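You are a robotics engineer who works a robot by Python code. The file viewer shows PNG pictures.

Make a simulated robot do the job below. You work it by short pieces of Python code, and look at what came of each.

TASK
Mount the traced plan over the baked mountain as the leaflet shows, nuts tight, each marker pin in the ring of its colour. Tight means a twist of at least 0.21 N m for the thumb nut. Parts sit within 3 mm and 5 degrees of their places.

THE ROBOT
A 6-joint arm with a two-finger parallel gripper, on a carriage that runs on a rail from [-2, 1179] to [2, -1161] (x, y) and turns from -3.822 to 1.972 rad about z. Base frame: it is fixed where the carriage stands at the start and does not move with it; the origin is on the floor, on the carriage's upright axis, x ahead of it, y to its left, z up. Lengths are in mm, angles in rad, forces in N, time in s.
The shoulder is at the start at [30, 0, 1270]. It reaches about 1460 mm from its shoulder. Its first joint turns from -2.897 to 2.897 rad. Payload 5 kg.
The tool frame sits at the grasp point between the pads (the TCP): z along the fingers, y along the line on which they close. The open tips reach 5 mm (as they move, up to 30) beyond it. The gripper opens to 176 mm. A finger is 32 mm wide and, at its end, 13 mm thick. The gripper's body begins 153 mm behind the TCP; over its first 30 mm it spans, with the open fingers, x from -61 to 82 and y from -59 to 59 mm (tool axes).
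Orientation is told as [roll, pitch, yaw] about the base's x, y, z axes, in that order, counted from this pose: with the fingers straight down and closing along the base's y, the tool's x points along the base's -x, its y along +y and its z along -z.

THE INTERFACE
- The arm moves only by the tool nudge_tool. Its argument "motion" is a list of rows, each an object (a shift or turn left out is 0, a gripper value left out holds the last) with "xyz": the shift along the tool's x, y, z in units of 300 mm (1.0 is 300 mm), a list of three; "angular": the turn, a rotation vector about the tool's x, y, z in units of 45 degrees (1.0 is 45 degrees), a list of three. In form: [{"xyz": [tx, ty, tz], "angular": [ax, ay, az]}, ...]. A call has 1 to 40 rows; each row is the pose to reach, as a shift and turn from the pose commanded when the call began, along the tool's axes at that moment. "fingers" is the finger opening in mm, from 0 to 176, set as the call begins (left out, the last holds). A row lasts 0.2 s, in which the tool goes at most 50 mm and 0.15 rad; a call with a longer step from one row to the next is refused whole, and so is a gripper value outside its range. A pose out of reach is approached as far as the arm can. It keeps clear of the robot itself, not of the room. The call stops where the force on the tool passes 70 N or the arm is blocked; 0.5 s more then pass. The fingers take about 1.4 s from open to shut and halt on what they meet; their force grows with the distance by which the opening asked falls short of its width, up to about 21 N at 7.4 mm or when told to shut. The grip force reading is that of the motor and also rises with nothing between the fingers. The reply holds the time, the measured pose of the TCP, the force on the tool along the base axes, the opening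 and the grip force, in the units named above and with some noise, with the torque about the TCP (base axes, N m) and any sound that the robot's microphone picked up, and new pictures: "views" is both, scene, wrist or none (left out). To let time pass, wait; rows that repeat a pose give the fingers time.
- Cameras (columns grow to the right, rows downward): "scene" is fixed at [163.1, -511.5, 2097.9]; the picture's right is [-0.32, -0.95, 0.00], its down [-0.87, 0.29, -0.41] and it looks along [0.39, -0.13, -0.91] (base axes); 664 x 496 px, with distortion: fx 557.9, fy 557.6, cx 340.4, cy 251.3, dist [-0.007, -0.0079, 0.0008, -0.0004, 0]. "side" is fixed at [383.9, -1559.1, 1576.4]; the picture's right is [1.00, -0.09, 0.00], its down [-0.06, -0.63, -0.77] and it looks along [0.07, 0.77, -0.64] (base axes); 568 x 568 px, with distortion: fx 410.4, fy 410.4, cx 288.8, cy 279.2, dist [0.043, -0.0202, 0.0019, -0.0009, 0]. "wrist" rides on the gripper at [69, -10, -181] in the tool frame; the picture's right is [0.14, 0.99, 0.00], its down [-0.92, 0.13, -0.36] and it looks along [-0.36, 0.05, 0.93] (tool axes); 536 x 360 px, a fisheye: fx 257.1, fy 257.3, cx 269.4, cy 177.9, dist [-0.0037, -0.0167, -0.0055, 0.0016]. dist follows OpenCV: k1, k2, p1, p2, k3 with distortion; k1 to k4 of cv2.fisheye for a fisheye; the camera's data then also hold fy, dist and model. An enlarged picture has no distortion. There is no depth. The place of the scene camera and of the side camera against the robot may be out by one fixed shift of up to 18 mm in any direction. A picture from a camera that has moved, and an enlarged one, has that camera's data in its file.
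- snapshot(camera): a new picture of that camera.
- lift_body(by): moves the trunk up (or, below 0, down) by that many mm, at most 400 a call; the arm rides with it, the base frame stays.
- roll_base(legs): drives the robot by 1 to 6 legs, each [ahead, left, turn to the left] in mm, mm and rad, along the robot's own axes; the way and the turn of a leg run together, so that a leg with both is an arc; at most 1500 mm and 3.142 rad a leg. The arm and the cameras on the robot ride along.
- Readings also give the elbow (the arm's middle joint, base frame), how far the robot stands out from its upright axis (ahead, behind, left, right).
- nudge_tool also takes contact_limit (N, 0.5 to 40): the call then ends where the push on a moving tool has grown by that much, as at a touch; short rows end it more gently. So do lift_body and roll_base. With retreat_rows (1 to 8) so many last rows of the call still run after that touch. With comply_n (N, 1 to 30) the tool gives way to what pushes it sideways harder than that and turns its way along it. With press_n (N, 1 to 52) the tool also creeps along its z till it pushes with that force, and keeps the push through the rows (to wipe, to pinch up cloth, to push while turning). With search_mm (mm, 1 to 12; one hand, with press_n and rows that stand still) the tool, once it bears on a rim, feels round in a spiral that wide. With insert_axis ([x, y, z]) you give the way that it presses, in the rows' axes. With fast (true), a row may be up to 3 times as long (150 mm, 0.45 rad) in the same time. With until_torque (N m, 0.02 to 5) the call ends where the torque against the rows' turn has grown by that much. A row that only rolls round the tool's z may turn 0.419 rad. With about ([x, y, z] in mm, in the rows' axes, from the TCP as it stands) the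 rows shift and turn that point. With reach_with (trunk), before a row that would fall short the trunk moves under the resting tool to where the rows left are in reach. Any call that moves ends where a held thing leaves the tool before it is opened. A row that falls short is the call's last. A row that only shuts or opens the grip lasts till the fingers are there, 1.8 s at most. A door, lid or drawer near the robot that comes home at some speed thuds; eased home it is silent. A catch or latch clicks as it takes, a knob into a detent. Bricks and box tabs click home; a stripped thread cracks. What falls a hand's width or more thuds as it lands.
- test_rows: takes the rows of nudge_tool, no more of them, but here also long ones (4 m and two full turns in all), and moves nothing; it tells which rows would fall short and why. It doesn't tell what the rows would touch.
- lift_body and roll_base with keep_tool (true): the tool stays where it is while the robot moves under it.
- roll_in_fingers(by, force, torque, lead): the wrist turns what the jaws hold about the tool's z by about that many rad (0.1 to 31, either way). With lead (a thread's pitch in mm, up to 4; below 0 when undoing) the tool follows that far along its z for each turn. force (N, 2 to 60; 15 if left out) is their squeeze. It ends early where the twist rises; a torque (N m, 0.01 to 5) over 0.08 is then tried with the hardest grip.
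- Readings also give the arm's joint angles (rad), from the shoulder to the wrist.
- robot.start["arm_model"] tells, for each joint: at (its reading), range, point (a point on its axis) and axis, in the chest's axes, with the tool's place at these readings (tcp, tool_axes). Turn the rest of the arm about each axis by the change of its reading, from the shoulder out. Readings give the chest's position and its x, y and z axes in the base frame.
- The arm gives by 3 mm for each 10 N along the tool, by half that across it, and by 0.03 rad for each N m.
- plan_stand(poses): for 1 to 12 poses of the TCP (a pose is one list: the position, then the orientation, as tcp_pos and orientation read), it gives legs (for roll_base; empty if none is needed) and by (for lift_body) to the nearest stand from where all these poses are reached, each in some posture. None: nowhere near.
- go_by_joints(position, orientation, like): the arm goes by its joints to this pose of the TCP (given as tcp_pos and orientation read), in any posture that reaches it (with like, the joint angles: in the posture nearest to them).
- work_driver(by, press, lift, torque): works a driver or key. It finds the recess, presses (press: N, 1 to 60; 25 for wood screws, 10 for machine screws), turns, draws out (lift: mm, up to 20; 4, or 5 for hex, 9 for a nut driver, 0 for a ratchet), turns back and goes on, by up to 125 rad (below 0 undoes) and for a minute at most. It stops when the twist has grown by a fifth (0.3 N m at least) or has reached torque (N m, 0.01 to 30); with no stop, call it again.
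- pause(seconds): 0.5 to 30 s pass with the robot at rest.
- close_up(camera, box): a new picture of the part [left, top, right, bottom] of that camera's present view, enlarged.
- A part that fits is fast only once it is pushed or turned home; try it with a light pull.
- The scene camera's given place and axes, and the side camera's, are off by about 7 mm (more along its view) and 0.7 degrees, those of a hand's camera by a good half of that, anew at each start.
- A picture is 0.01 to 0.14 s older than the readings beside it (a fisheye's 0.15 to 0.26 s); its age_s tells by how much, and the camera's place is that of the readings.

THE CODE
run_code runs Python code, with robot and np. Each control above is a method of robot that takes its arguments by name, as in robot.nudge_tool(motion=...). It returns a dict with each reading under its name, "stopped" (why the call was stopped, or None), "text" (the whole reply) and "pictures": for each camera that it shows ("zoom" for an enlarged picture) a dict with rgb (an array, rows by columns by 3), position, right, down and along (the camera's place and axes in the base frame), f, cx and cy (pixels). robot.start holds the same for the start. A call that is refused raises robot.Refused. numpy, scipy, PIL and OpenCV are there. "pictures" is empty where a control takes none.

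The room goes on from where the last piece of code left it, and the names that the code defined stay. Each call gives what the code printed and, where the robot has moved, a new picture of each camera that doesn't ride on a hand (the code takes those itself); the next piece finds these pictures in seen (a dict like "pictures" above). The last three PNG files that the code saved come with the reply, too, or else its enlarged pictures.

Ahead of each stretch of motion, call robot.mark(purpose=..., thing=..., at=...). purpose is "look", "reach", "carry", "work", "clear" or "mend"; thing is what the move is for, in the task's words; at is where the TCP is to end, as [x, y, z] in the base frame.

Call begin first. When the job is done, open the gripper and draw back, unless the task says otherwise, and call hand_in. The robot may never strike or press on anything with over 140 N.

Request:
begin()

```text
The code runs in /workdir/runs/start0.
clock: 0.0
tcp_pos: [-72.6, -635.4, 1107.7]
orientation: [-0.001, 0.0, 0.0]
contact_force: [-0.1, -0.1, -0.4]
moment: [-0.01, 0.03, 0.01]
grip_width: 175.9
gripper_force: 0.1
joint angles: [1.731, 0.51, 0.0, 2.073, 0.0, 0.559, -1.731]
elbow: [-27.3, -350.3, 1814.4]
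trunk travel left (down, up): [-237.0, 113.0]
robot x, y, heading: [1.0, 0.4, 0.002]
stands out: [247.0, 247.0, 1409.0, 1392.0]
chest position: [-0.8, 0.0, 1270.4]
chest axes: [[1.0, 0.0, 0.0], [0.0, 1.0, 0.0], [0.0, 0.0, 1.0]]
at 0 s; pictures: scene, side
```

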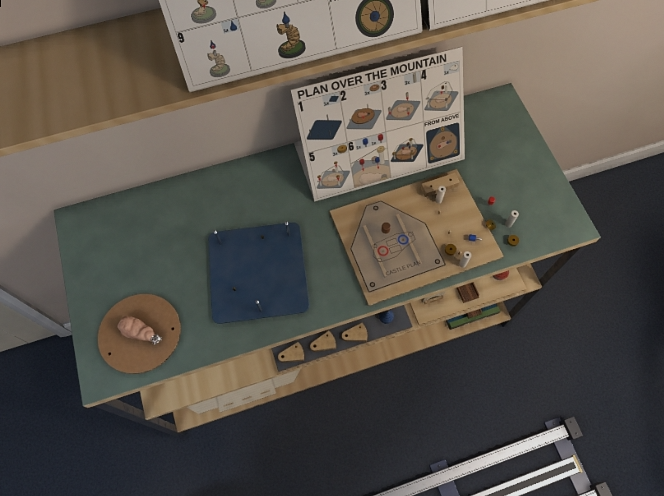

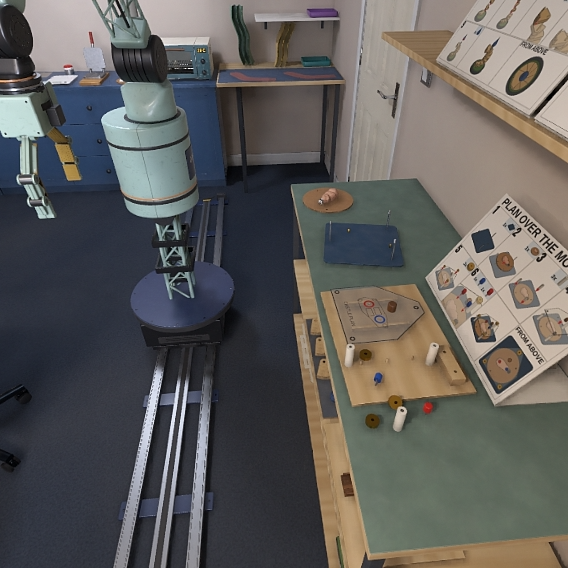

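```python
from PIL import Image
import cv2
print(robot.start.keys())
print(robot.start['arm_model'])
def save(p,name):
    Image.fromarray(np.asarray(p['rgb']).astype(np.uint8)).save(name)
r=robot.close_up(camera='scene',box=[285,40,475,205])
print(r['text']); z=r['pictures']['zoom']; print({k:(v if k!='rgb' else v.shape) for k,v in z.items()})
save(z,'a.png')
r=robot.close_up(camera='side',box=[420,190,568,410]); save(r['pictures']['zoom'],'b.png')
```

```text
dict_keys(['stopped', 'text', 'clock', 'tcp_pos', 'orientation', 'contact_force', 'moment', 'grip_width', 'gripper_force', 'joint angles', 'elbow', 'trunk travel left (down, up)', 'robot x, y, heading', 'stands out', 'chest position', 'chest axes', 'pictures', 'arm_model'])
{'at': [1.73154, 0.50894, 0.0, 2.07397, 0.0, 0.55885, -1.73137], 'range': [[-2.86234, 2.86234], [-1.46608, 2.05949], [0.0, 0.0], [0.03491, 2.56563], [-2.86234, 2.86234], [-2.00713, 2.00713], [-3.00197, 3.00197]], 'point': [[30.0, 0.0, -178.0], [30.0, 0.0, 0.0], [14.8, -93.7, 170.2], [-26.9, -351.2, 545.4], [-45.8, -467.7, 441.6], [-72.9, -635.1, 170.4], [-72.9, -635.1, 100.4]], 'axis': [[0.0, 0.0, -1.0], [0.9871, -0.16, 0.0], [0.0, 0.0, 0.0], [0.9871, -0.16, 0.0], [-0.0848, -0.5234, -0.8479], [0.9871, -0.1599, 0.0], [0.0, 0.0, -1.0]], 'slides': [False, False, False, False, False, False, False], 'tcp': [-72.9, -635.1, -162.6], 'tool_axes': [[-1.0, 0.0, 0.0], [0.0, 1.0, 0.0], [0.0, 0.0, -1.0]]}
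3.01 times; it has an f, cx and cy of its own
{'position': array([ 163.1, -511.5, 2097.9]), 'right': array([-0.3169, -0.9485,  0.    ]), 'down': array([-0.8665,  0.2895, -0.4067]), 'along': array([ 0.3858, -0.1289, -0.9136]), 'f': 1676.8, 'cx': 212.3, 'cy': 637.2, 'age_s': 0.022, 'rgb': (498, 664, 3)}
at 0 s; pictures: a.png, b.png
```

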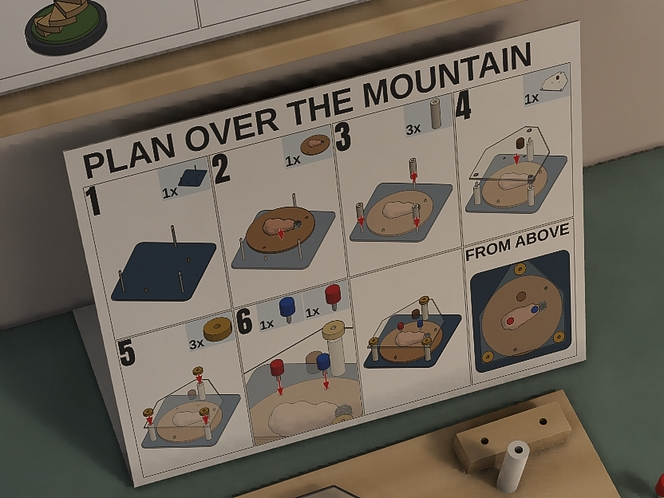

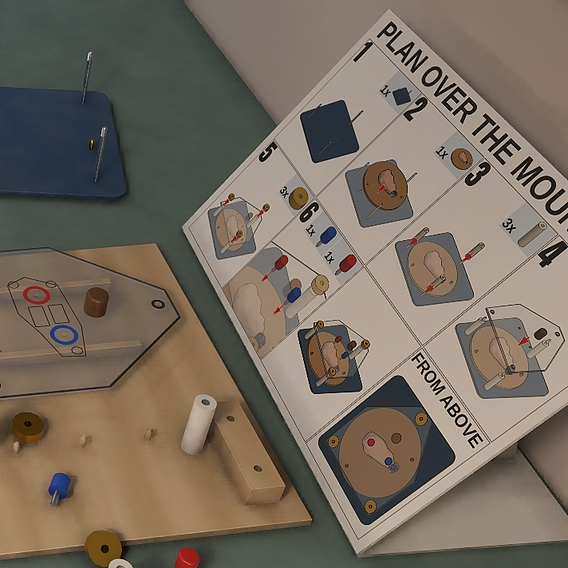

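```python
def zoom(cam,box,name,up=1.5):
    r=robot.close_up(camera=cam,box=box); z=r['pictures']['zoom']
    im=Image.fromarray(np.asarray(z['rgb']).astype(np.uint8))
    if up!=1: im=im.resize((int(im.width*up),int(im.height*up)),Image.LANCZOS)
    im.save(name); return z
zoom('scene',[295,75,385,150],'a.png')
zoom('scene',[378,58,468,130],'b.png')
zoom('scene',[305,130,395,200],'c.png')
```

```text
at 0 s; pictures: a.png, b.png, c.png
```

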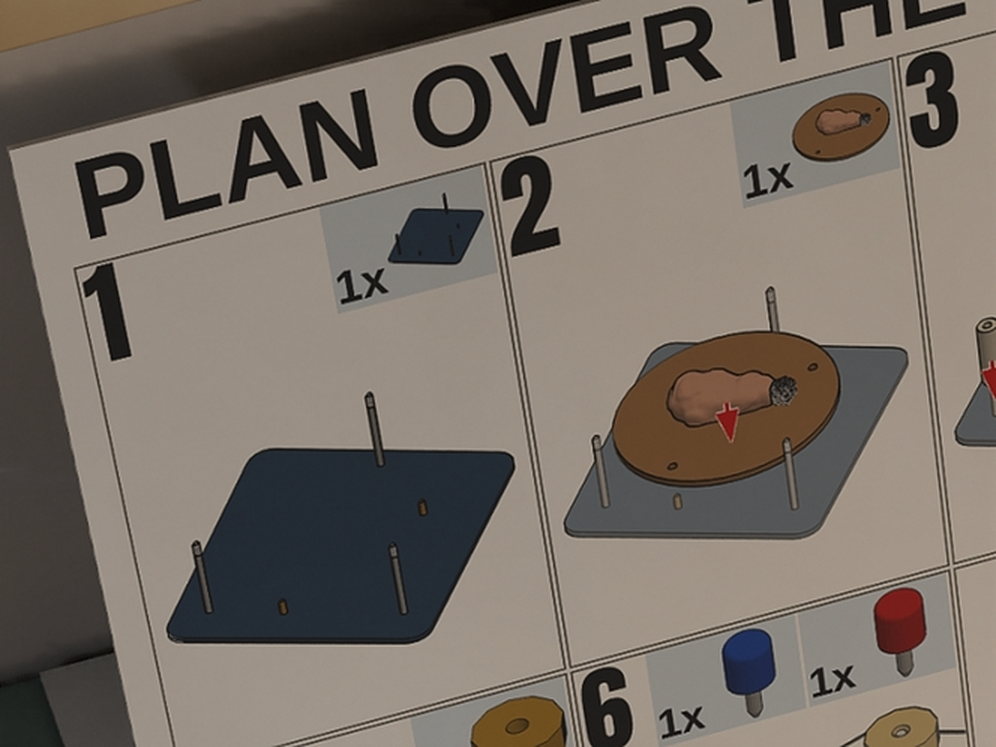

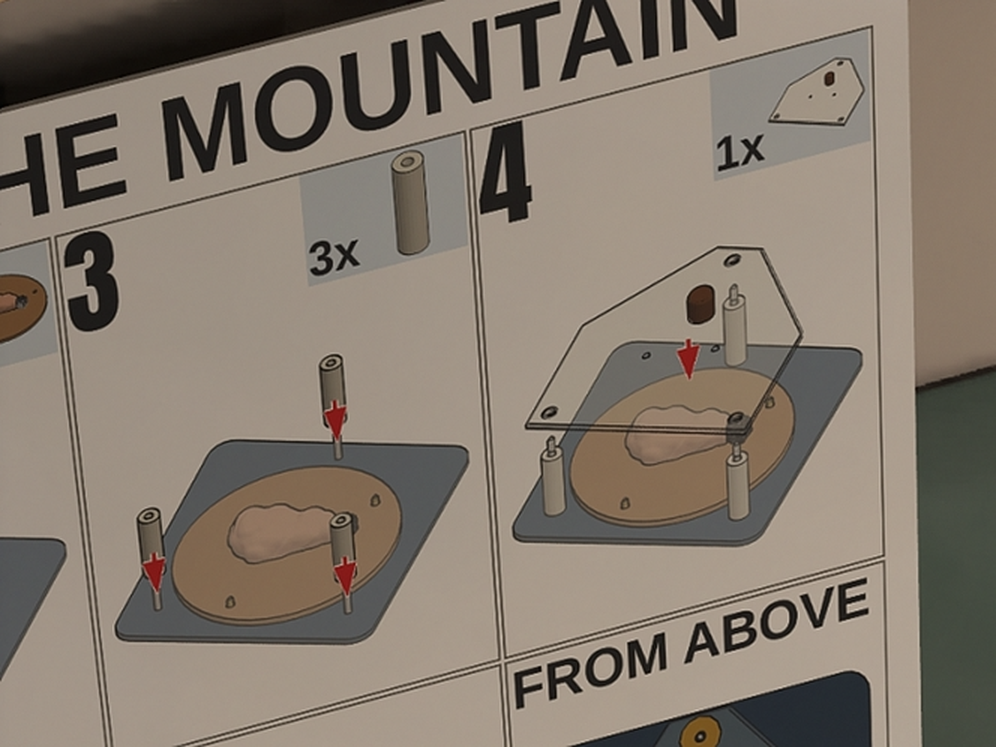

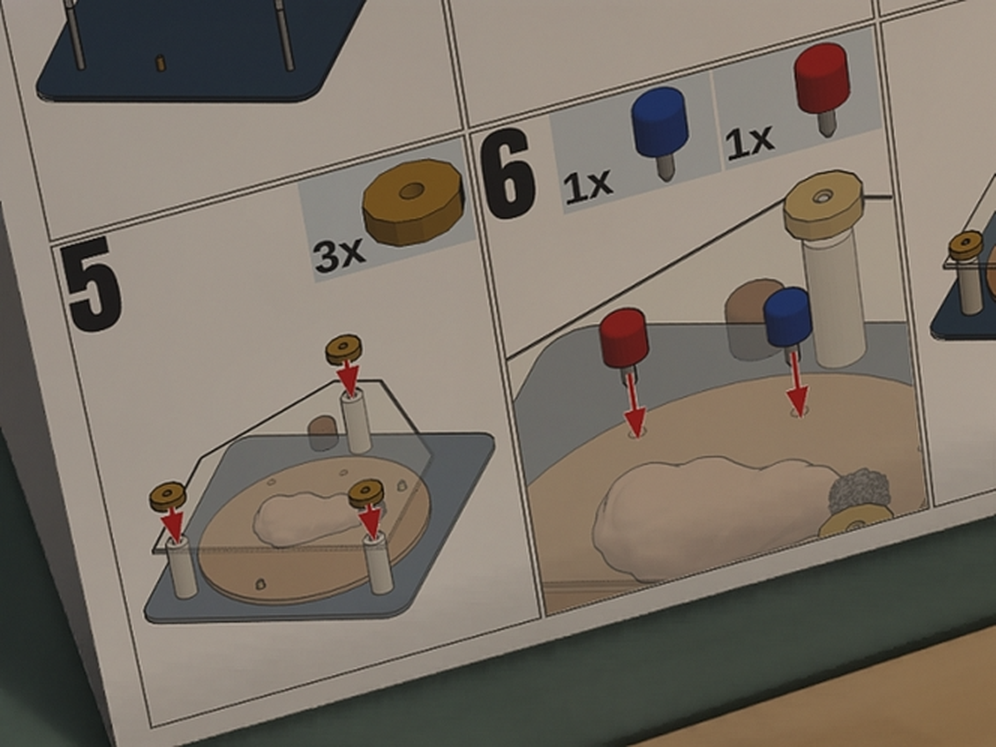

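```python
zoom('scene',[385,108,470,172],'a.png')
zoom('side',[470,325,545,400],'b.png')
zoom('side',[470,230,545,305],'c.png')
```

```text
at 0 s; pictures: a.png, b.png, c.png
```

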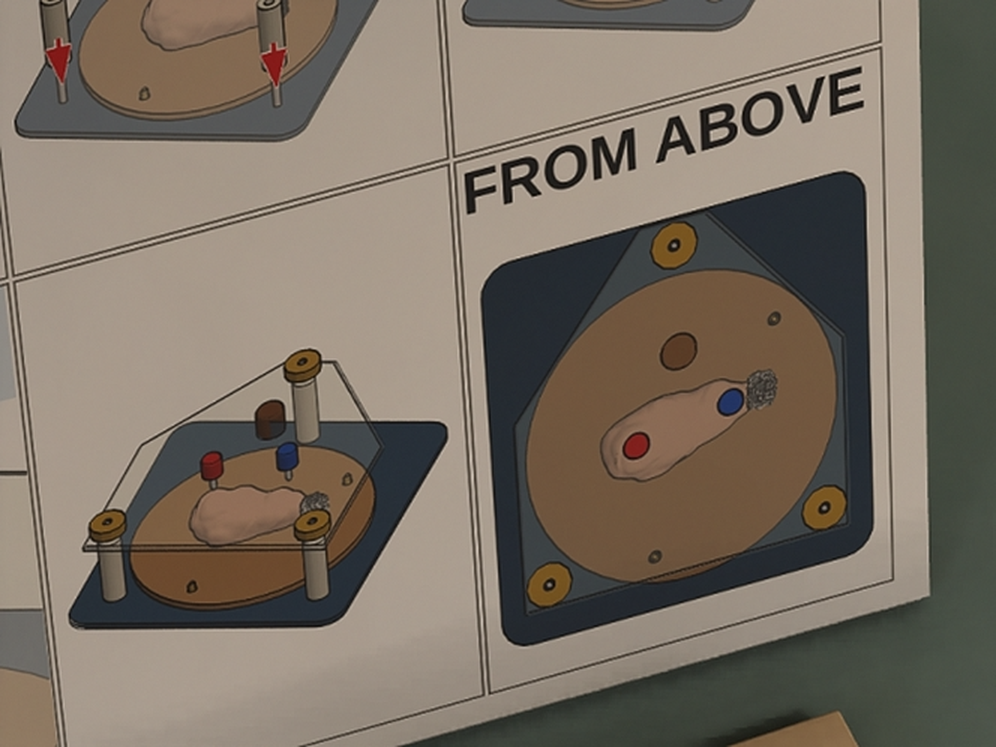

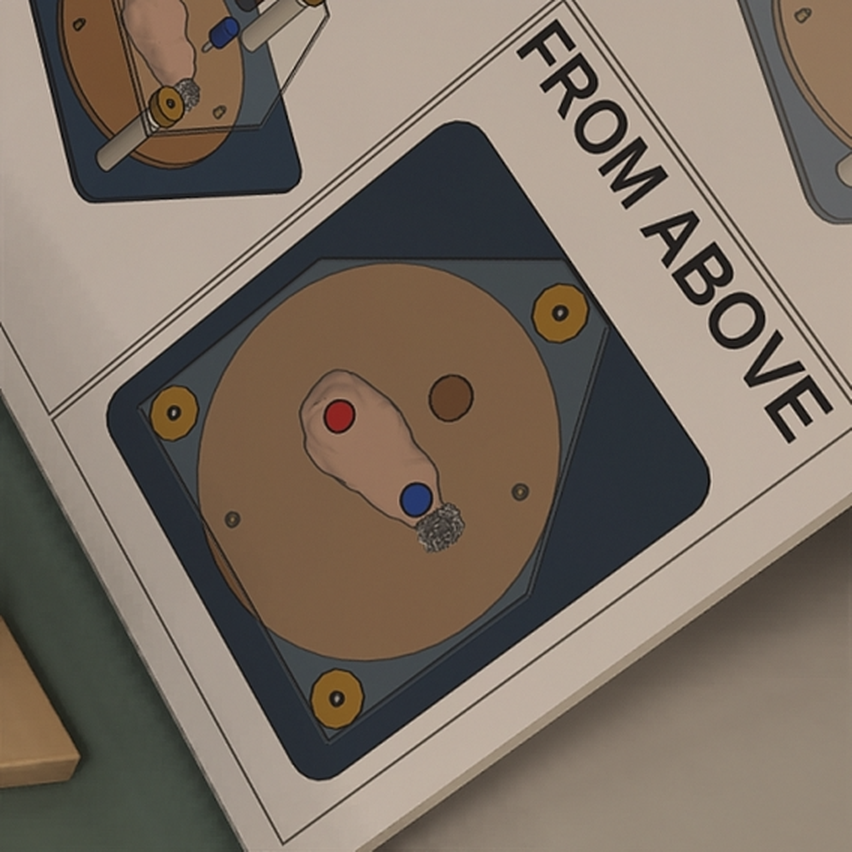

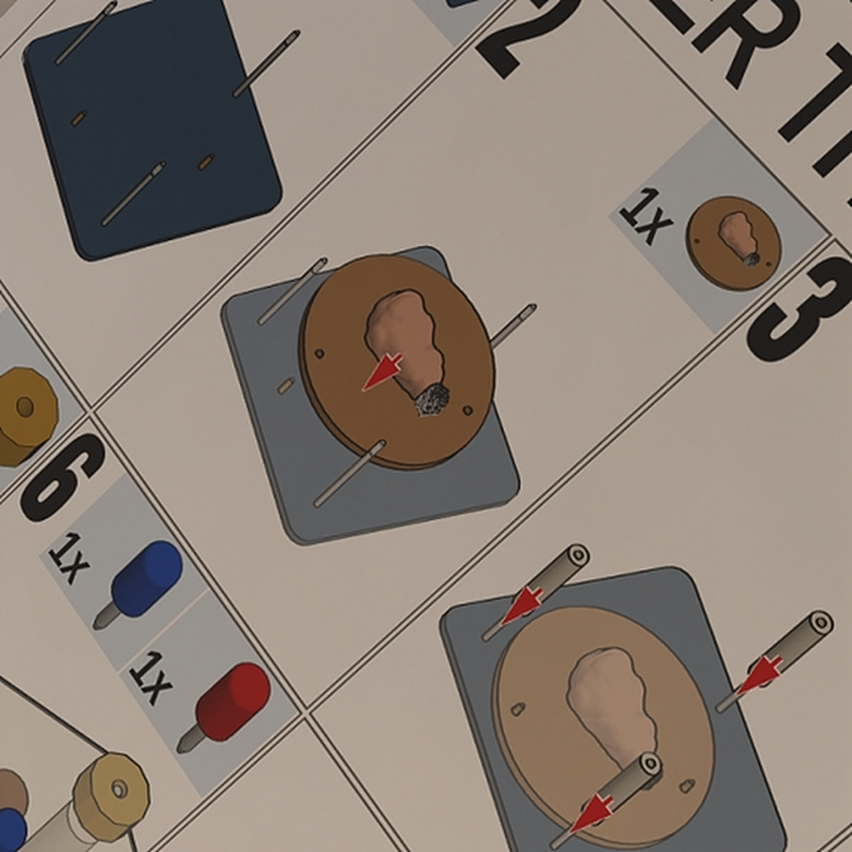

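```python
zs1=zoom('scene',[85,285,195,380],'a.png')
zs2=zoom('scene',[190,210,330,330],'b.png')
zs3=zoom('scene',[325,165,535,315],'c.png')
```

```text
at 0 s; pictures: a.png, b.png, c.png
```

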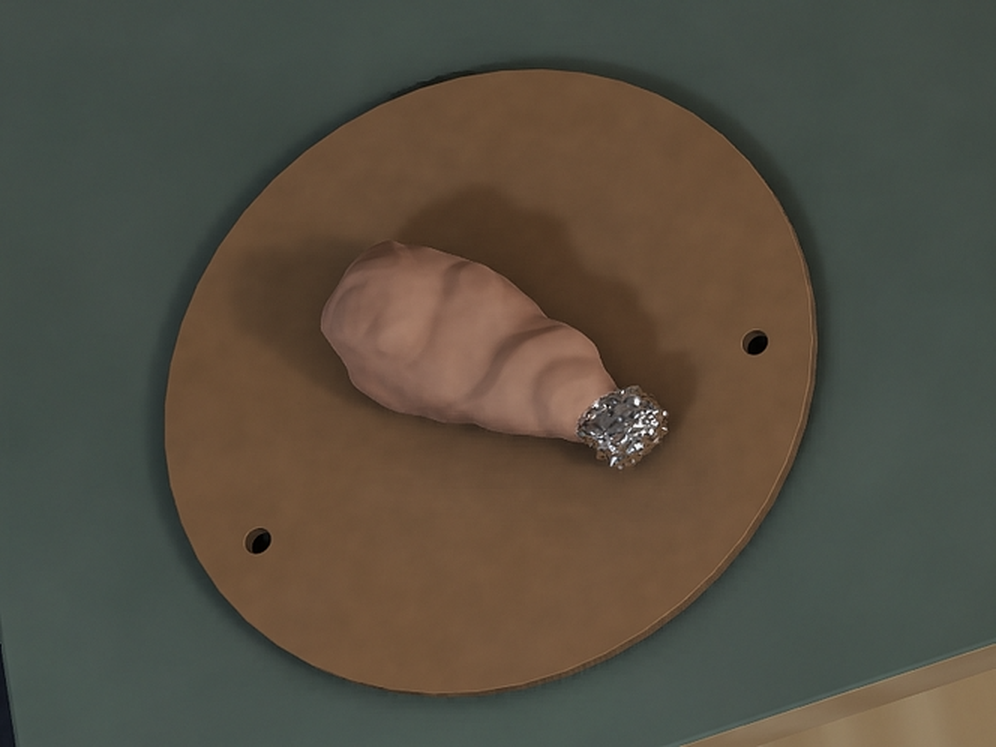

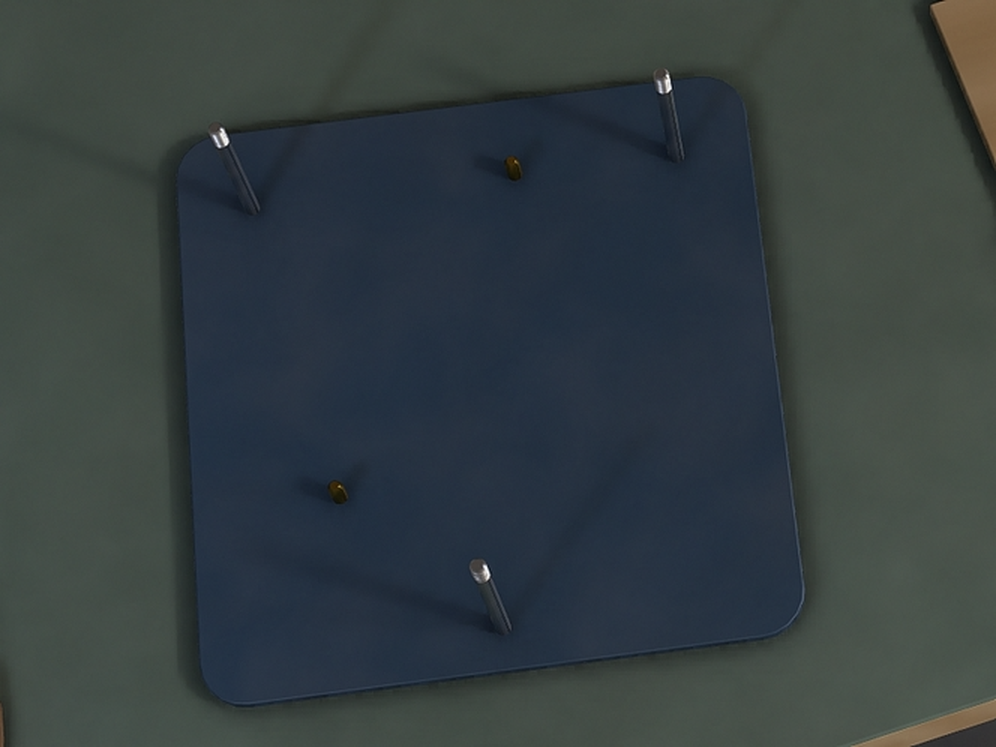

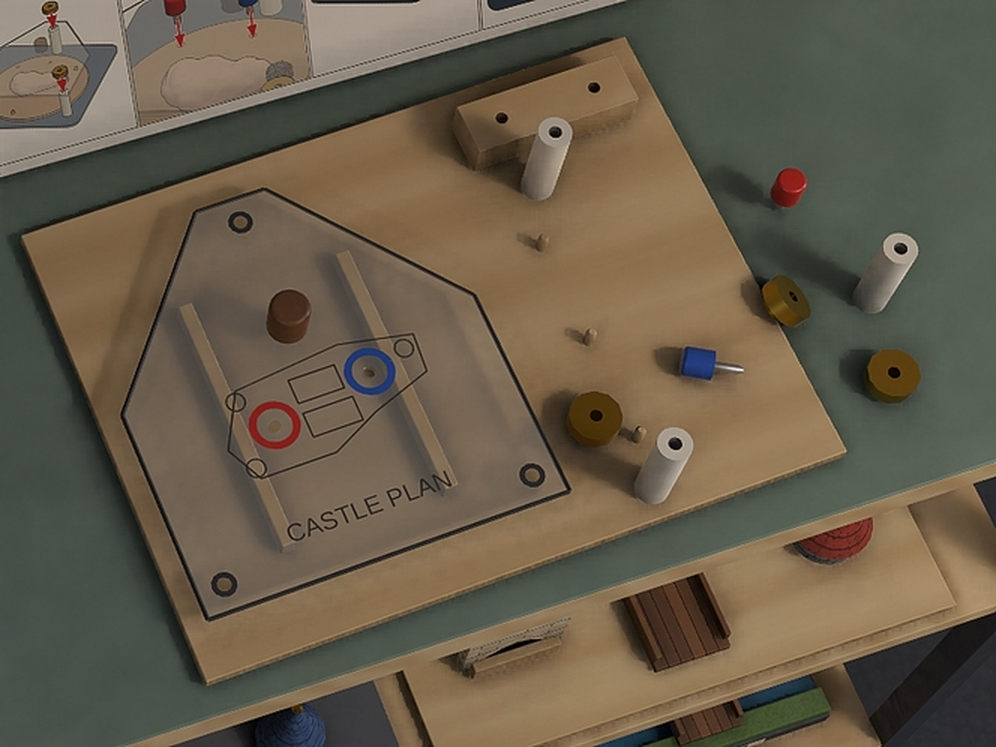

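```python
zd1=zoom('side',[295,170,365,240],'a.png')
zd2=zoom('side',[315,190,415,290],'b.png')
zd3=zoom('side',[335,320,455,440],'c.png')
```

```text
at 0 s; pictures: a.png, b.png, c.png
```

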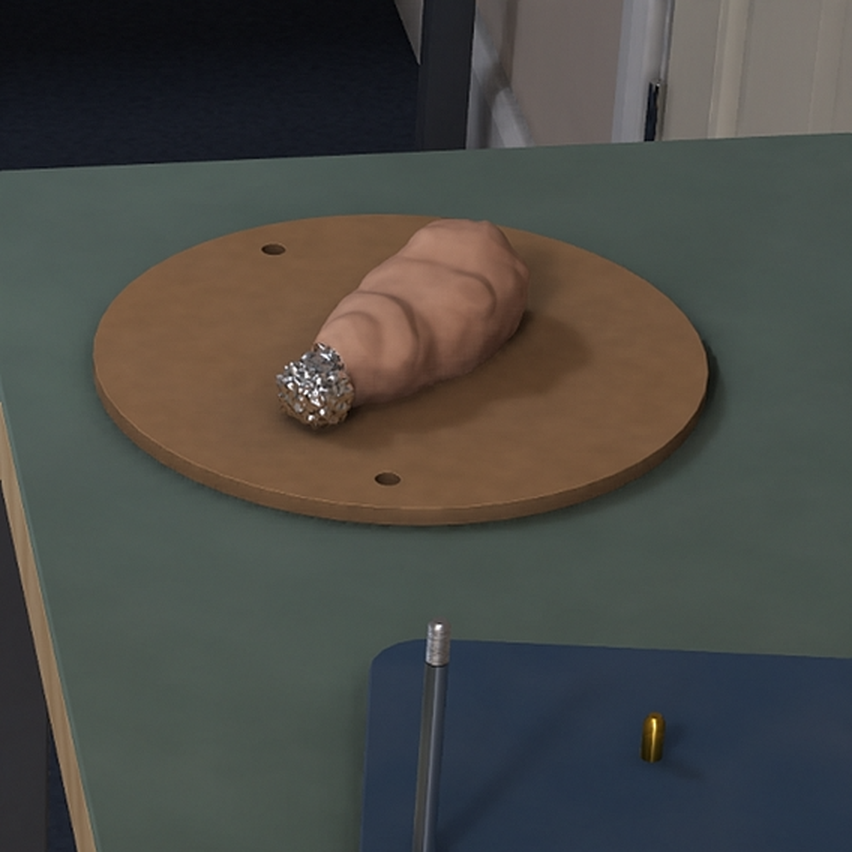

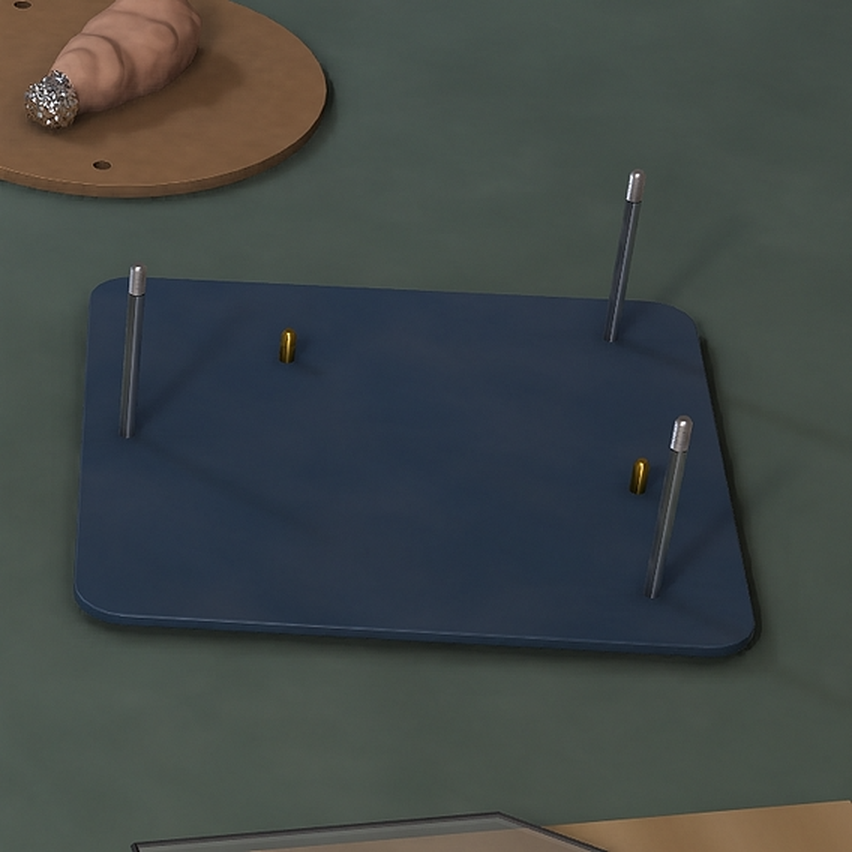

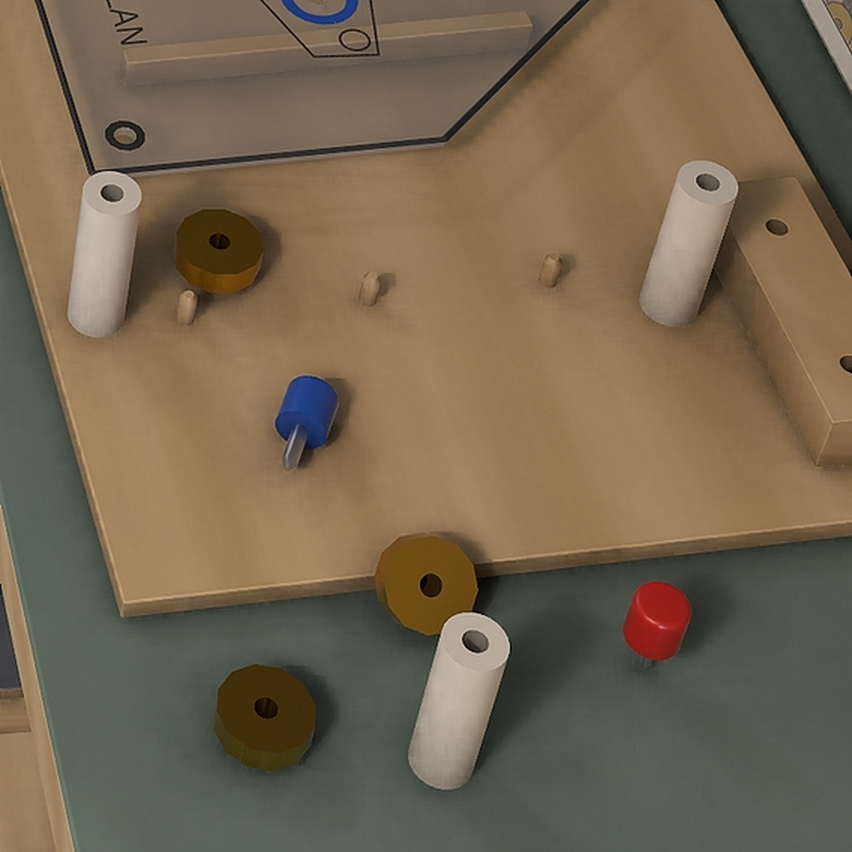

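```python
zd4=zoom('side',[325,260,435,370],'a.png')
zs4=zoom('scene',[425,185,535,280],'b.png')
zs5=zoom('scene',[335,195,460,300],'c.png')
```

```text
at 0 s; pictures: a.png, b.png, c.png
```

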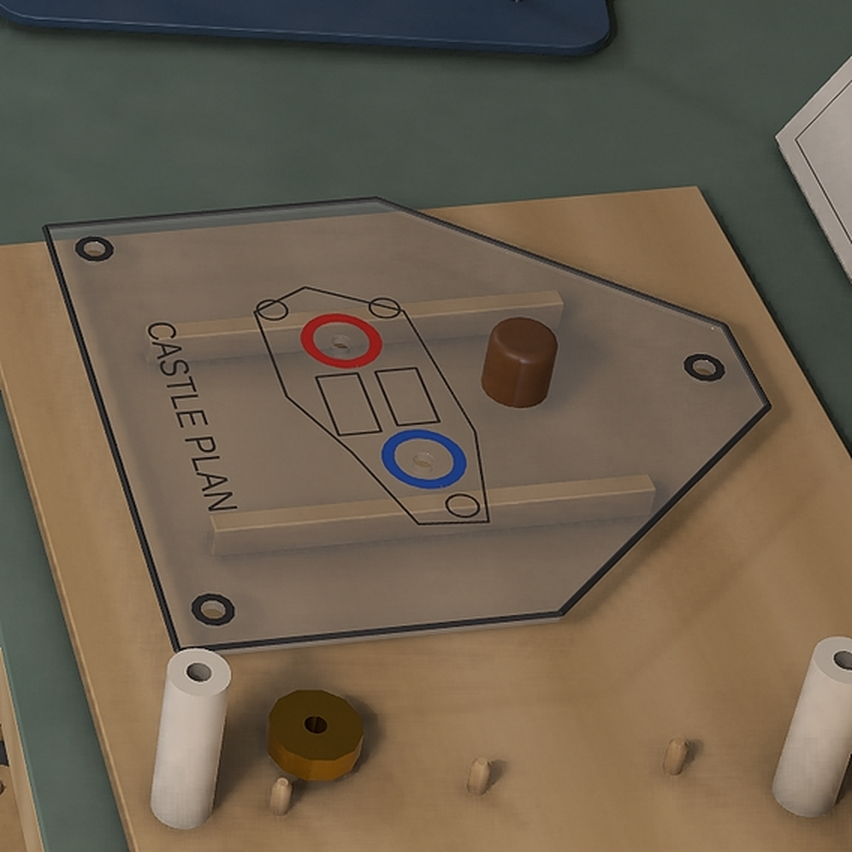

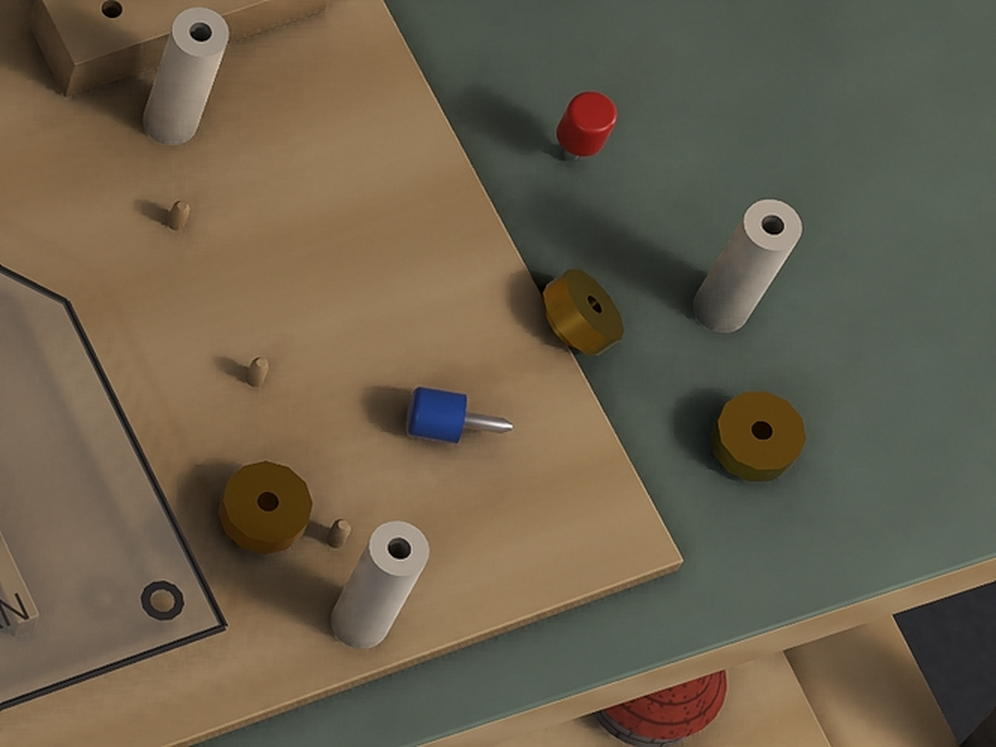

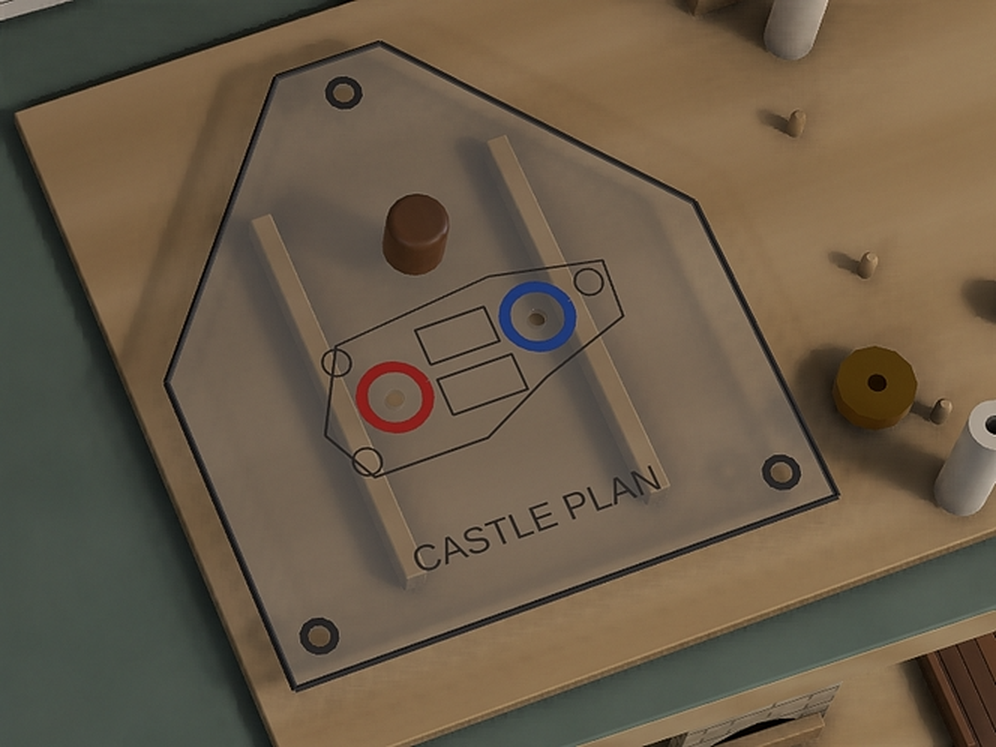

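```python
np.set_printoptions(precision=2,suppress=True,linewidth=150)
def ray(z,u,v,up=1.5):
    u=(u+0.5)/up-0.5; v=(v+0.5)/up-0.5
    d=np.array(z['along'])+np.array(z['right'])*(u-z['cx'])/z['f']+np.array(z['down'])*(v-z['cy'])/z['f']
    return np.array(z['position'],float),d/np.linalg.norm(d)
def tri(*rays):
    A=np.zeros((3,3));b=np.zeros(3)
    for o,d in rays:
        M=np.eye(3)-np.outer(d,d);A+=M;b+=M@o
    p=np.linalg.solve(A,b)
    return p,[round(float(np.linalg.norm((np.eye(3)-np.outer(d,d))@(p-o))),2) for o,d in rays]
def onz(r,zz):
    o,d=r; return o+d*(zz-o[2])/d[2]
obs={
'dh1':[(zs1,258,540),(zd1,273,249)],
'dh2':[(zs1,755,342),(zd1,387,479)],
'foil':[(zs1,624,427),(zd1,315,388)],
'rodAtop':[(zs2,478,566),(zd2,138,268)],
'rodBtop':[(zs2,216,129),(zd2,637,173)],
'rodCtop':[(zs2,661,74),(zd2,683,420)],
'rodAbot':[(zs2,503,628),(zd2,127,434)],
'rodBbot':[(zs2,254,208),(zd2,612,338)],
'rodCbot':[(zs2,677,156),(zd2,654,594)],
'peg1bot':[(zs2,340,497),(zd2,287,359)],
'peg2bot':[(zs2,515,174),(zd2,637,489)],
'phA':[(zs5,343,92),(zd4,704,367)],
'phC':[(zs5,319,636),(zd4,94,248)],
'phB':[(zs5,781,471),(zd4,213,608)],
'red_ring':[(zs5,395,397),(zd4,341,340)],
'blue_ring':[(zs5,538,316),(zd4,424,459)],
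'knobtop':[(zs5,417,220),(zd4,523,340)],
'sp1top':[(zs4,399,548),(zd3,112,192)],
'sp2top':[(zs4,200,32),(zd3,708,182)],
'sp3top':[(zs4,772,224),(zd3,475,641)],
'nut1':[(zs4,268,501),(zd3,219,241)],
'nut2':[(zs4,762,430),(zd3,266,707)],
'nut3':[(zs4,594,304),(zd3,430,585)],
'redtop':[(zs4,592,112),(zd3,661,603)],
'redtip':[(zs4,569,160),(zd3,640,672)],
'bluetip':[(zs4,512,426),(zd3,289,467)],
'bluebase':[(zs4,466,420),(zd3,300,430)],
'boardc':[(zs4,682,561),(zd3,122,603)],
}
P={}
for k,o in obs.items():
    P[k],e=tri(*[ray(*x) for x in o]); print(k,P[k],e)
for a,b in [('dh1','dh2'),('peg1bot','peg2bot'),('rodAtop','rodBtop'),('rodAtop','rodCtop'),('rodBtop','rodCtop'),('phA','phB'),('phA','phC'),('phB','phC')]:
    print(a,b,np.linalg.norm(P[a]-P[b]))
```

```text
dh1 [626.26 -99.79 814.92] [1.39, 1.39]
dh2 [ 639.   -251.96  816.42] [1.17, 1.17]
foil [ 622.42 -211.68  825.74] [0.92, 0.92]
rodAtop [ 613.78 -462.04  894.43] [0.64, 0.64]
rodBtop [ 816.23 -412.23  895.9 ] [1.15, 1.15]
rodCtop [ 784.36 -581.41  897.28] [0.84, 0.84]
rodAbot [ 614.39 -461.6   820.22] [0.52, 0.52]
rodBbot [ 817.63 -412.47  821.09] [0.83, 0.83]
rodCbot [ 785.86 -581.56  821.95] [0.37, 0.37]
peg1bot [ 686.06 -415.18  820.3 ] [0.72, 0.72]
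peg2bot [ 798.31 -516.77  822.11] [0.86, 0.86]
phA [ 780.45 -812.94  840.43] [0.38, 0.38]
phC [ 587.38 -734.25  839.31] [0.15, 0.15]
phB [ 593.69 -905.55  840.62] [0.02, 0.02]
red_ring [ 662.1  -789.16  840.18] [0.12, 0.12]
blue_ring [ 675.4  -847.45  840.4 ] [0.05, 0.05]
knobtop [ 714.66 -815.35  860.41] [0.55, 0.55]
sp1top [ 572.25 -966.79  883.23] [0.31, 0.31]
sp2top [ 757.65 -979.23  883.63] [0.25, 0.25]
sp3top [  640.13 -1126.38   875.48] [0.36, 0.36]
nut1 [ 615.38 -951.25  837.48] [0.06, 0.06]
nut2 [  591.45 -1113.76   829.72] [0.42, 0.42]
nut3 [  648.4 -1080.5   832.6] [0.2, 0.2]
redtop [  706.57 -1102.31   848.54] [0.28, 0.28]
redtip [  707.14 -1103.27   814.93] [0.47, 0.47]
bluetip [  616.91 -1036.92   833.44] [0.55, 0.55]
bluebase [  623.59 -1023.87   833.44] [0.62, 0.62]
boardc [  559.55 -1072.61   823.34] [0.08, 0.08]
dh1 dh2 152.71464303289605
peg1bot peg2bot 151.39732550934323
rodAtop rodBtop 208.49434316134997
rodAtop rodCtop 208.21851639230155
rodBtop rodCtop 172.16502613398896
phA phB 208.459359260652
phA phC 208.48879389550754
phB phC 171.42521541560535
at 0 s; pictures: none, as the robot has not moved
```

```python
zg=zoom('side',[0,60,170,230],'a.png')
r=robot.snapshot(camera='wrist'); print(r['text']); w0=r['pictures']['wrist']; print({k:(v if k!='rgb' else v.shape) for k,v in w0.items()}); print(r.keys())
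Image.fromarray(w0['rgb']).resize((1072,720),Image.LANCZOS).save('b.png')
zg2=zoom('side',[0,130,95,225],'c.png')
print(robot.start['text'])
import time
print([m for m in dir(robot) if not m.startswith('_')])
```

```text
taken
{'position': array([-141.1, -644.7, 1288.2]), 'right': array([-0.14,  0.99, -0.  ]), 'down': array([0.92, 0.13, 0.36]), 'along': array([ 0.36,  0.05, -0.93]), 'f': 257.1, 'cx': 269.4, 'cy': 177.9, 'fy': 257.3, 'dist': array([-0.  , -0.02, -0.01,  0.  ]), 'model': 'fisheye', 'age_s': 0.238, 'rgb': (360, 536, 3)}
dict_keys(['stopped', 'text', 'taken', 'pictures'])
clock: 0.0
tcp_pos: [-72.6, -635.4, 1107.7]
orientation: [-0.001, 0.0, 0.0]
contact_force: [-0.1, -0.1, -0.4]
moment: [-0.01, 0.03, 0.01]
grip_width: 175.9
gripper_force: 0.1
joint angles: [1.731, 0.51, 0.0, 2.073, 0.0, 0.559, -1.731]
elbow: [-27.3, -350.3, 1814.4]
trunk travel left (down, up): [-237.0, 113.0]
robot x, y, heading: [1.0, 0.4, 0.002]
stands out: [247.0, 247.0, 1409.0, 1392.0]
chest position: [-0.8, 0.0, 1270.4]
chest axes: [[1.0, 0.0, 0.0], [0.0, 1.0, 0.0], [0.0, 0.0, 1.0]]
['Refused', 'start']
at 0 s; pictures: a.png, b.png, c.png
```

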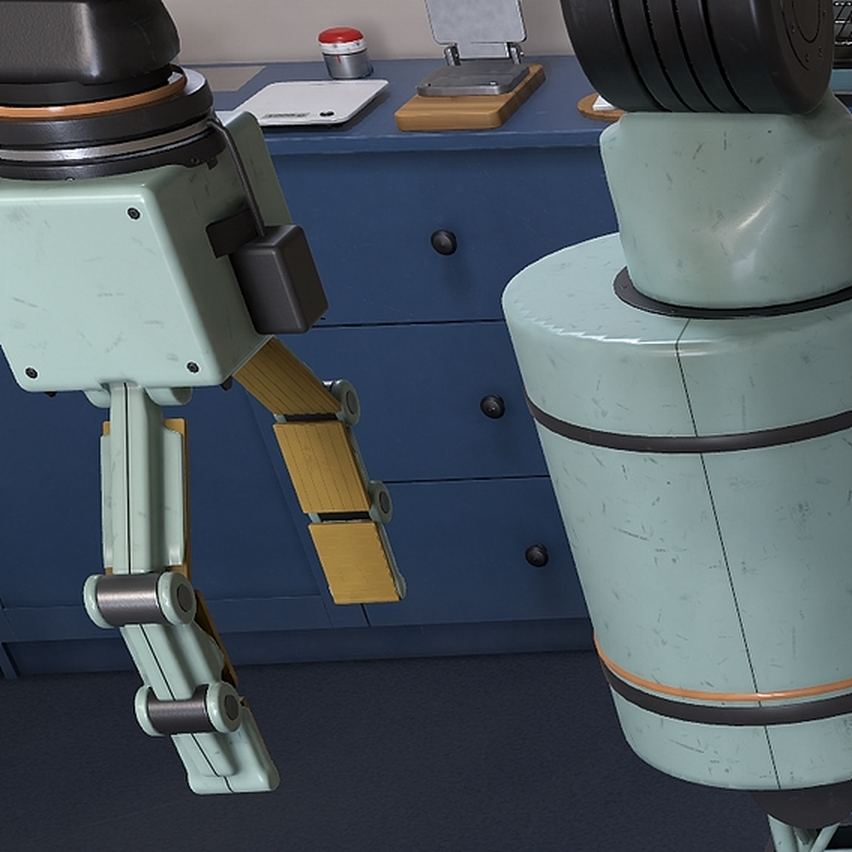

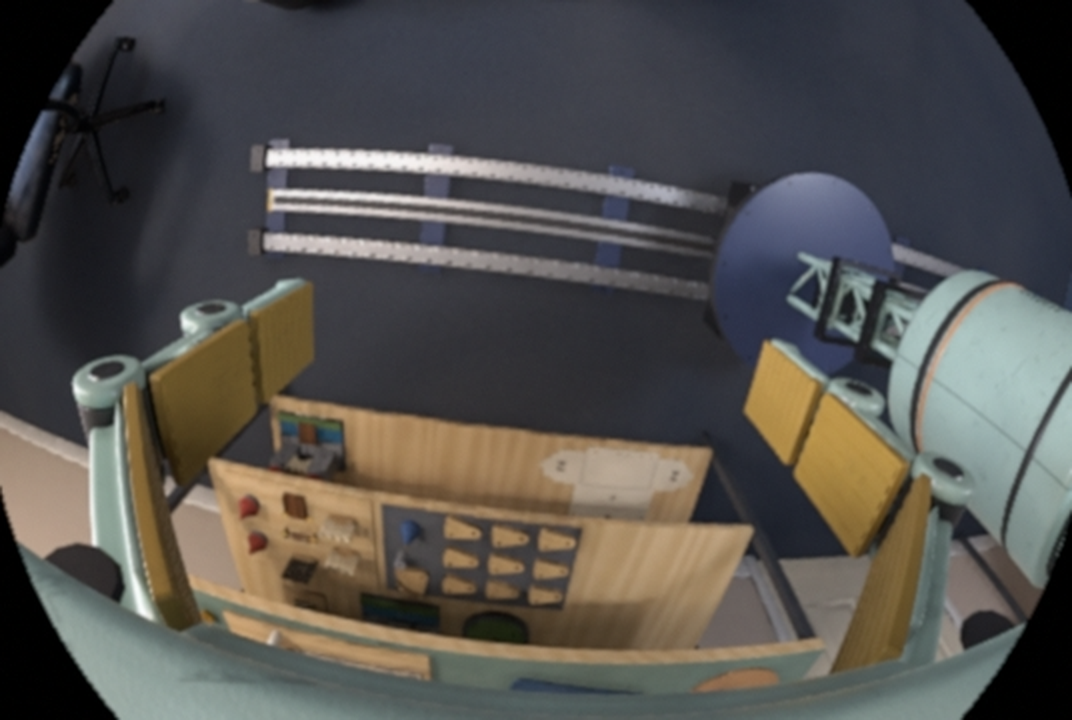

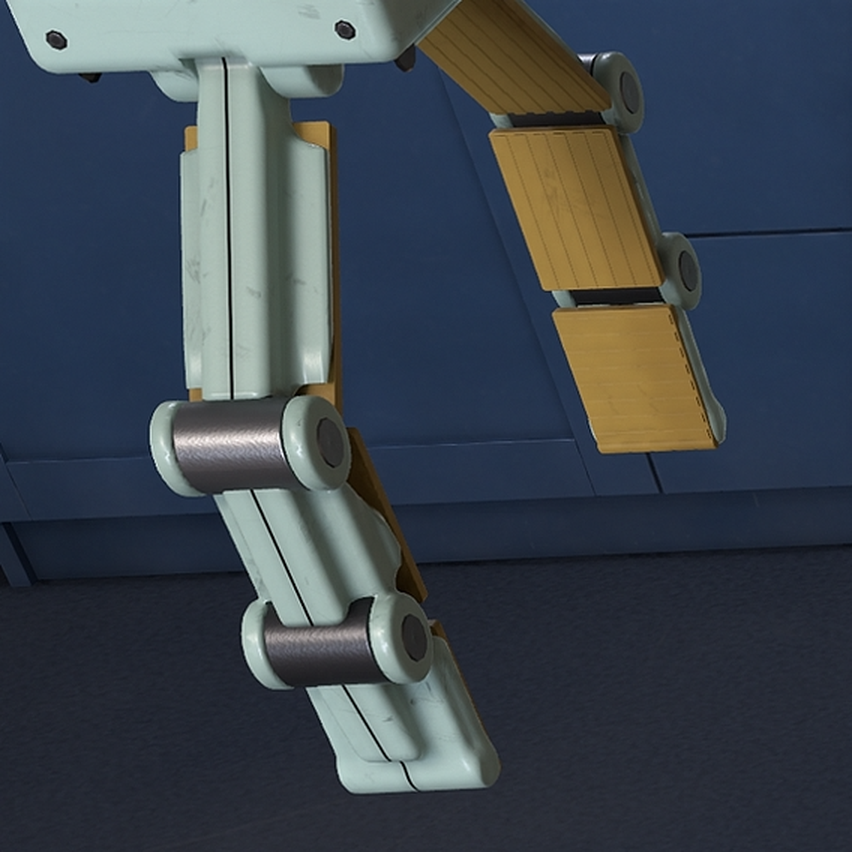

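```python
np.set_printoptions(precision=4,suppress=True,linewidth=150)
for i in range(6):
    w=robot.snapshot(camera='wrist')['pictures']['wrist']; print(w['position'],w['right'],w['down'],w['along'])
def proj(z,X):
    X=np.asarray(X,float)-np.array(z['position'])
    a=X@np.array(z['along']); 
    return np.stack([z['cx']+z['f']*(X@np.array(z['right']))/a, z['cy']+z['f']*(X@np.array(z['down']))/a],-1)
def ortho(z,c,half,zz,s=4,name=None,grid=20):
    n=int(2*half*s); t=(np.arange(n)-n/2)/s
    X=np.zeros((n,n,3)); X[...,0]=c[0]-t[:,None]; X[...,1]=c[1]-t[None,:]; X[...,2]=zz
    uv=proj(z,X).astype(np.float32)
    im=cv2.remap(np.asarray(z['rgb']),uv[...,0],uv[...,1],cv2.INTER_CUBIC)
    im=np.ascontiguousarray(im)
    if grid:
        for x in range(int((c[0]-half)//grid+1)*grid,int(c[0]+half),grid):
            r=int(round((c[0]-x)*s+n/2)); cv2.line(im,(0,r),(n,r),(255,255,0),1); cv2.putText(im,str(x),(2,r-2),0,0.45,(255,255,255),1)
        for y in range(int((c[1]-half)//grid+1)*grid,int(c[1]+half),grid):
            q=int(round((c[1]-y)*s+n/2)); cv2.line(im,(q,0),(q,n),(255,255,0),1); cv2.putText(im,str(y),(q+2,12),0,0.45,(255,255,255),1)
    if name: Image.fromarray(im).save(name)
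    return im
ortho(zs1,(645,-168),105,816,name='a.png');
zm=zoom('scene',[110,305,170,355],'b.png')
ortho(zm,(645,-175),65,830,s=7,name='c.png',grid=10);
```

```text
[-141.1 -644.7 1288.2] [-0.1385  0.9904 -0.0001] [0.9228 0.1291 0.3631] [ 0.3597  0.0501 -0.9317]
[-141.1 -644.7 1288.2] [-0.1385  0.9904 -0.0001] [0.9228 0.1291 0.3631] [ 0.3597  0.0501 -0.9317]
[-141.1 -644.7 1288.2] [-0.1385  0.9904 -0.0001] [0.9228 0.1291 0.3631] [ 0.3597  0.0501 -0.9317]
[-141.1 -644.7 1288.2] [-0.1385  0.9904 -0.0001] [0.9228 0.1291 0.3631] [ 0.3597  0.0501 -0.9317]
[-141.1 -644.7 1288.2] [-0.1385  0.9904 -0.0001] [0.9228 0.1291 0.3631] [ 0.3597  0.0501 -0.9317]
[-141.1 -644.7 1288.2] [-0.1385  0.9904 -0.0001] [0.9228 0.1291 0.3631] [ 0.3597  0.0501 -0.9317]
at 0 s; pictures: a.png, b.png, c.png
```

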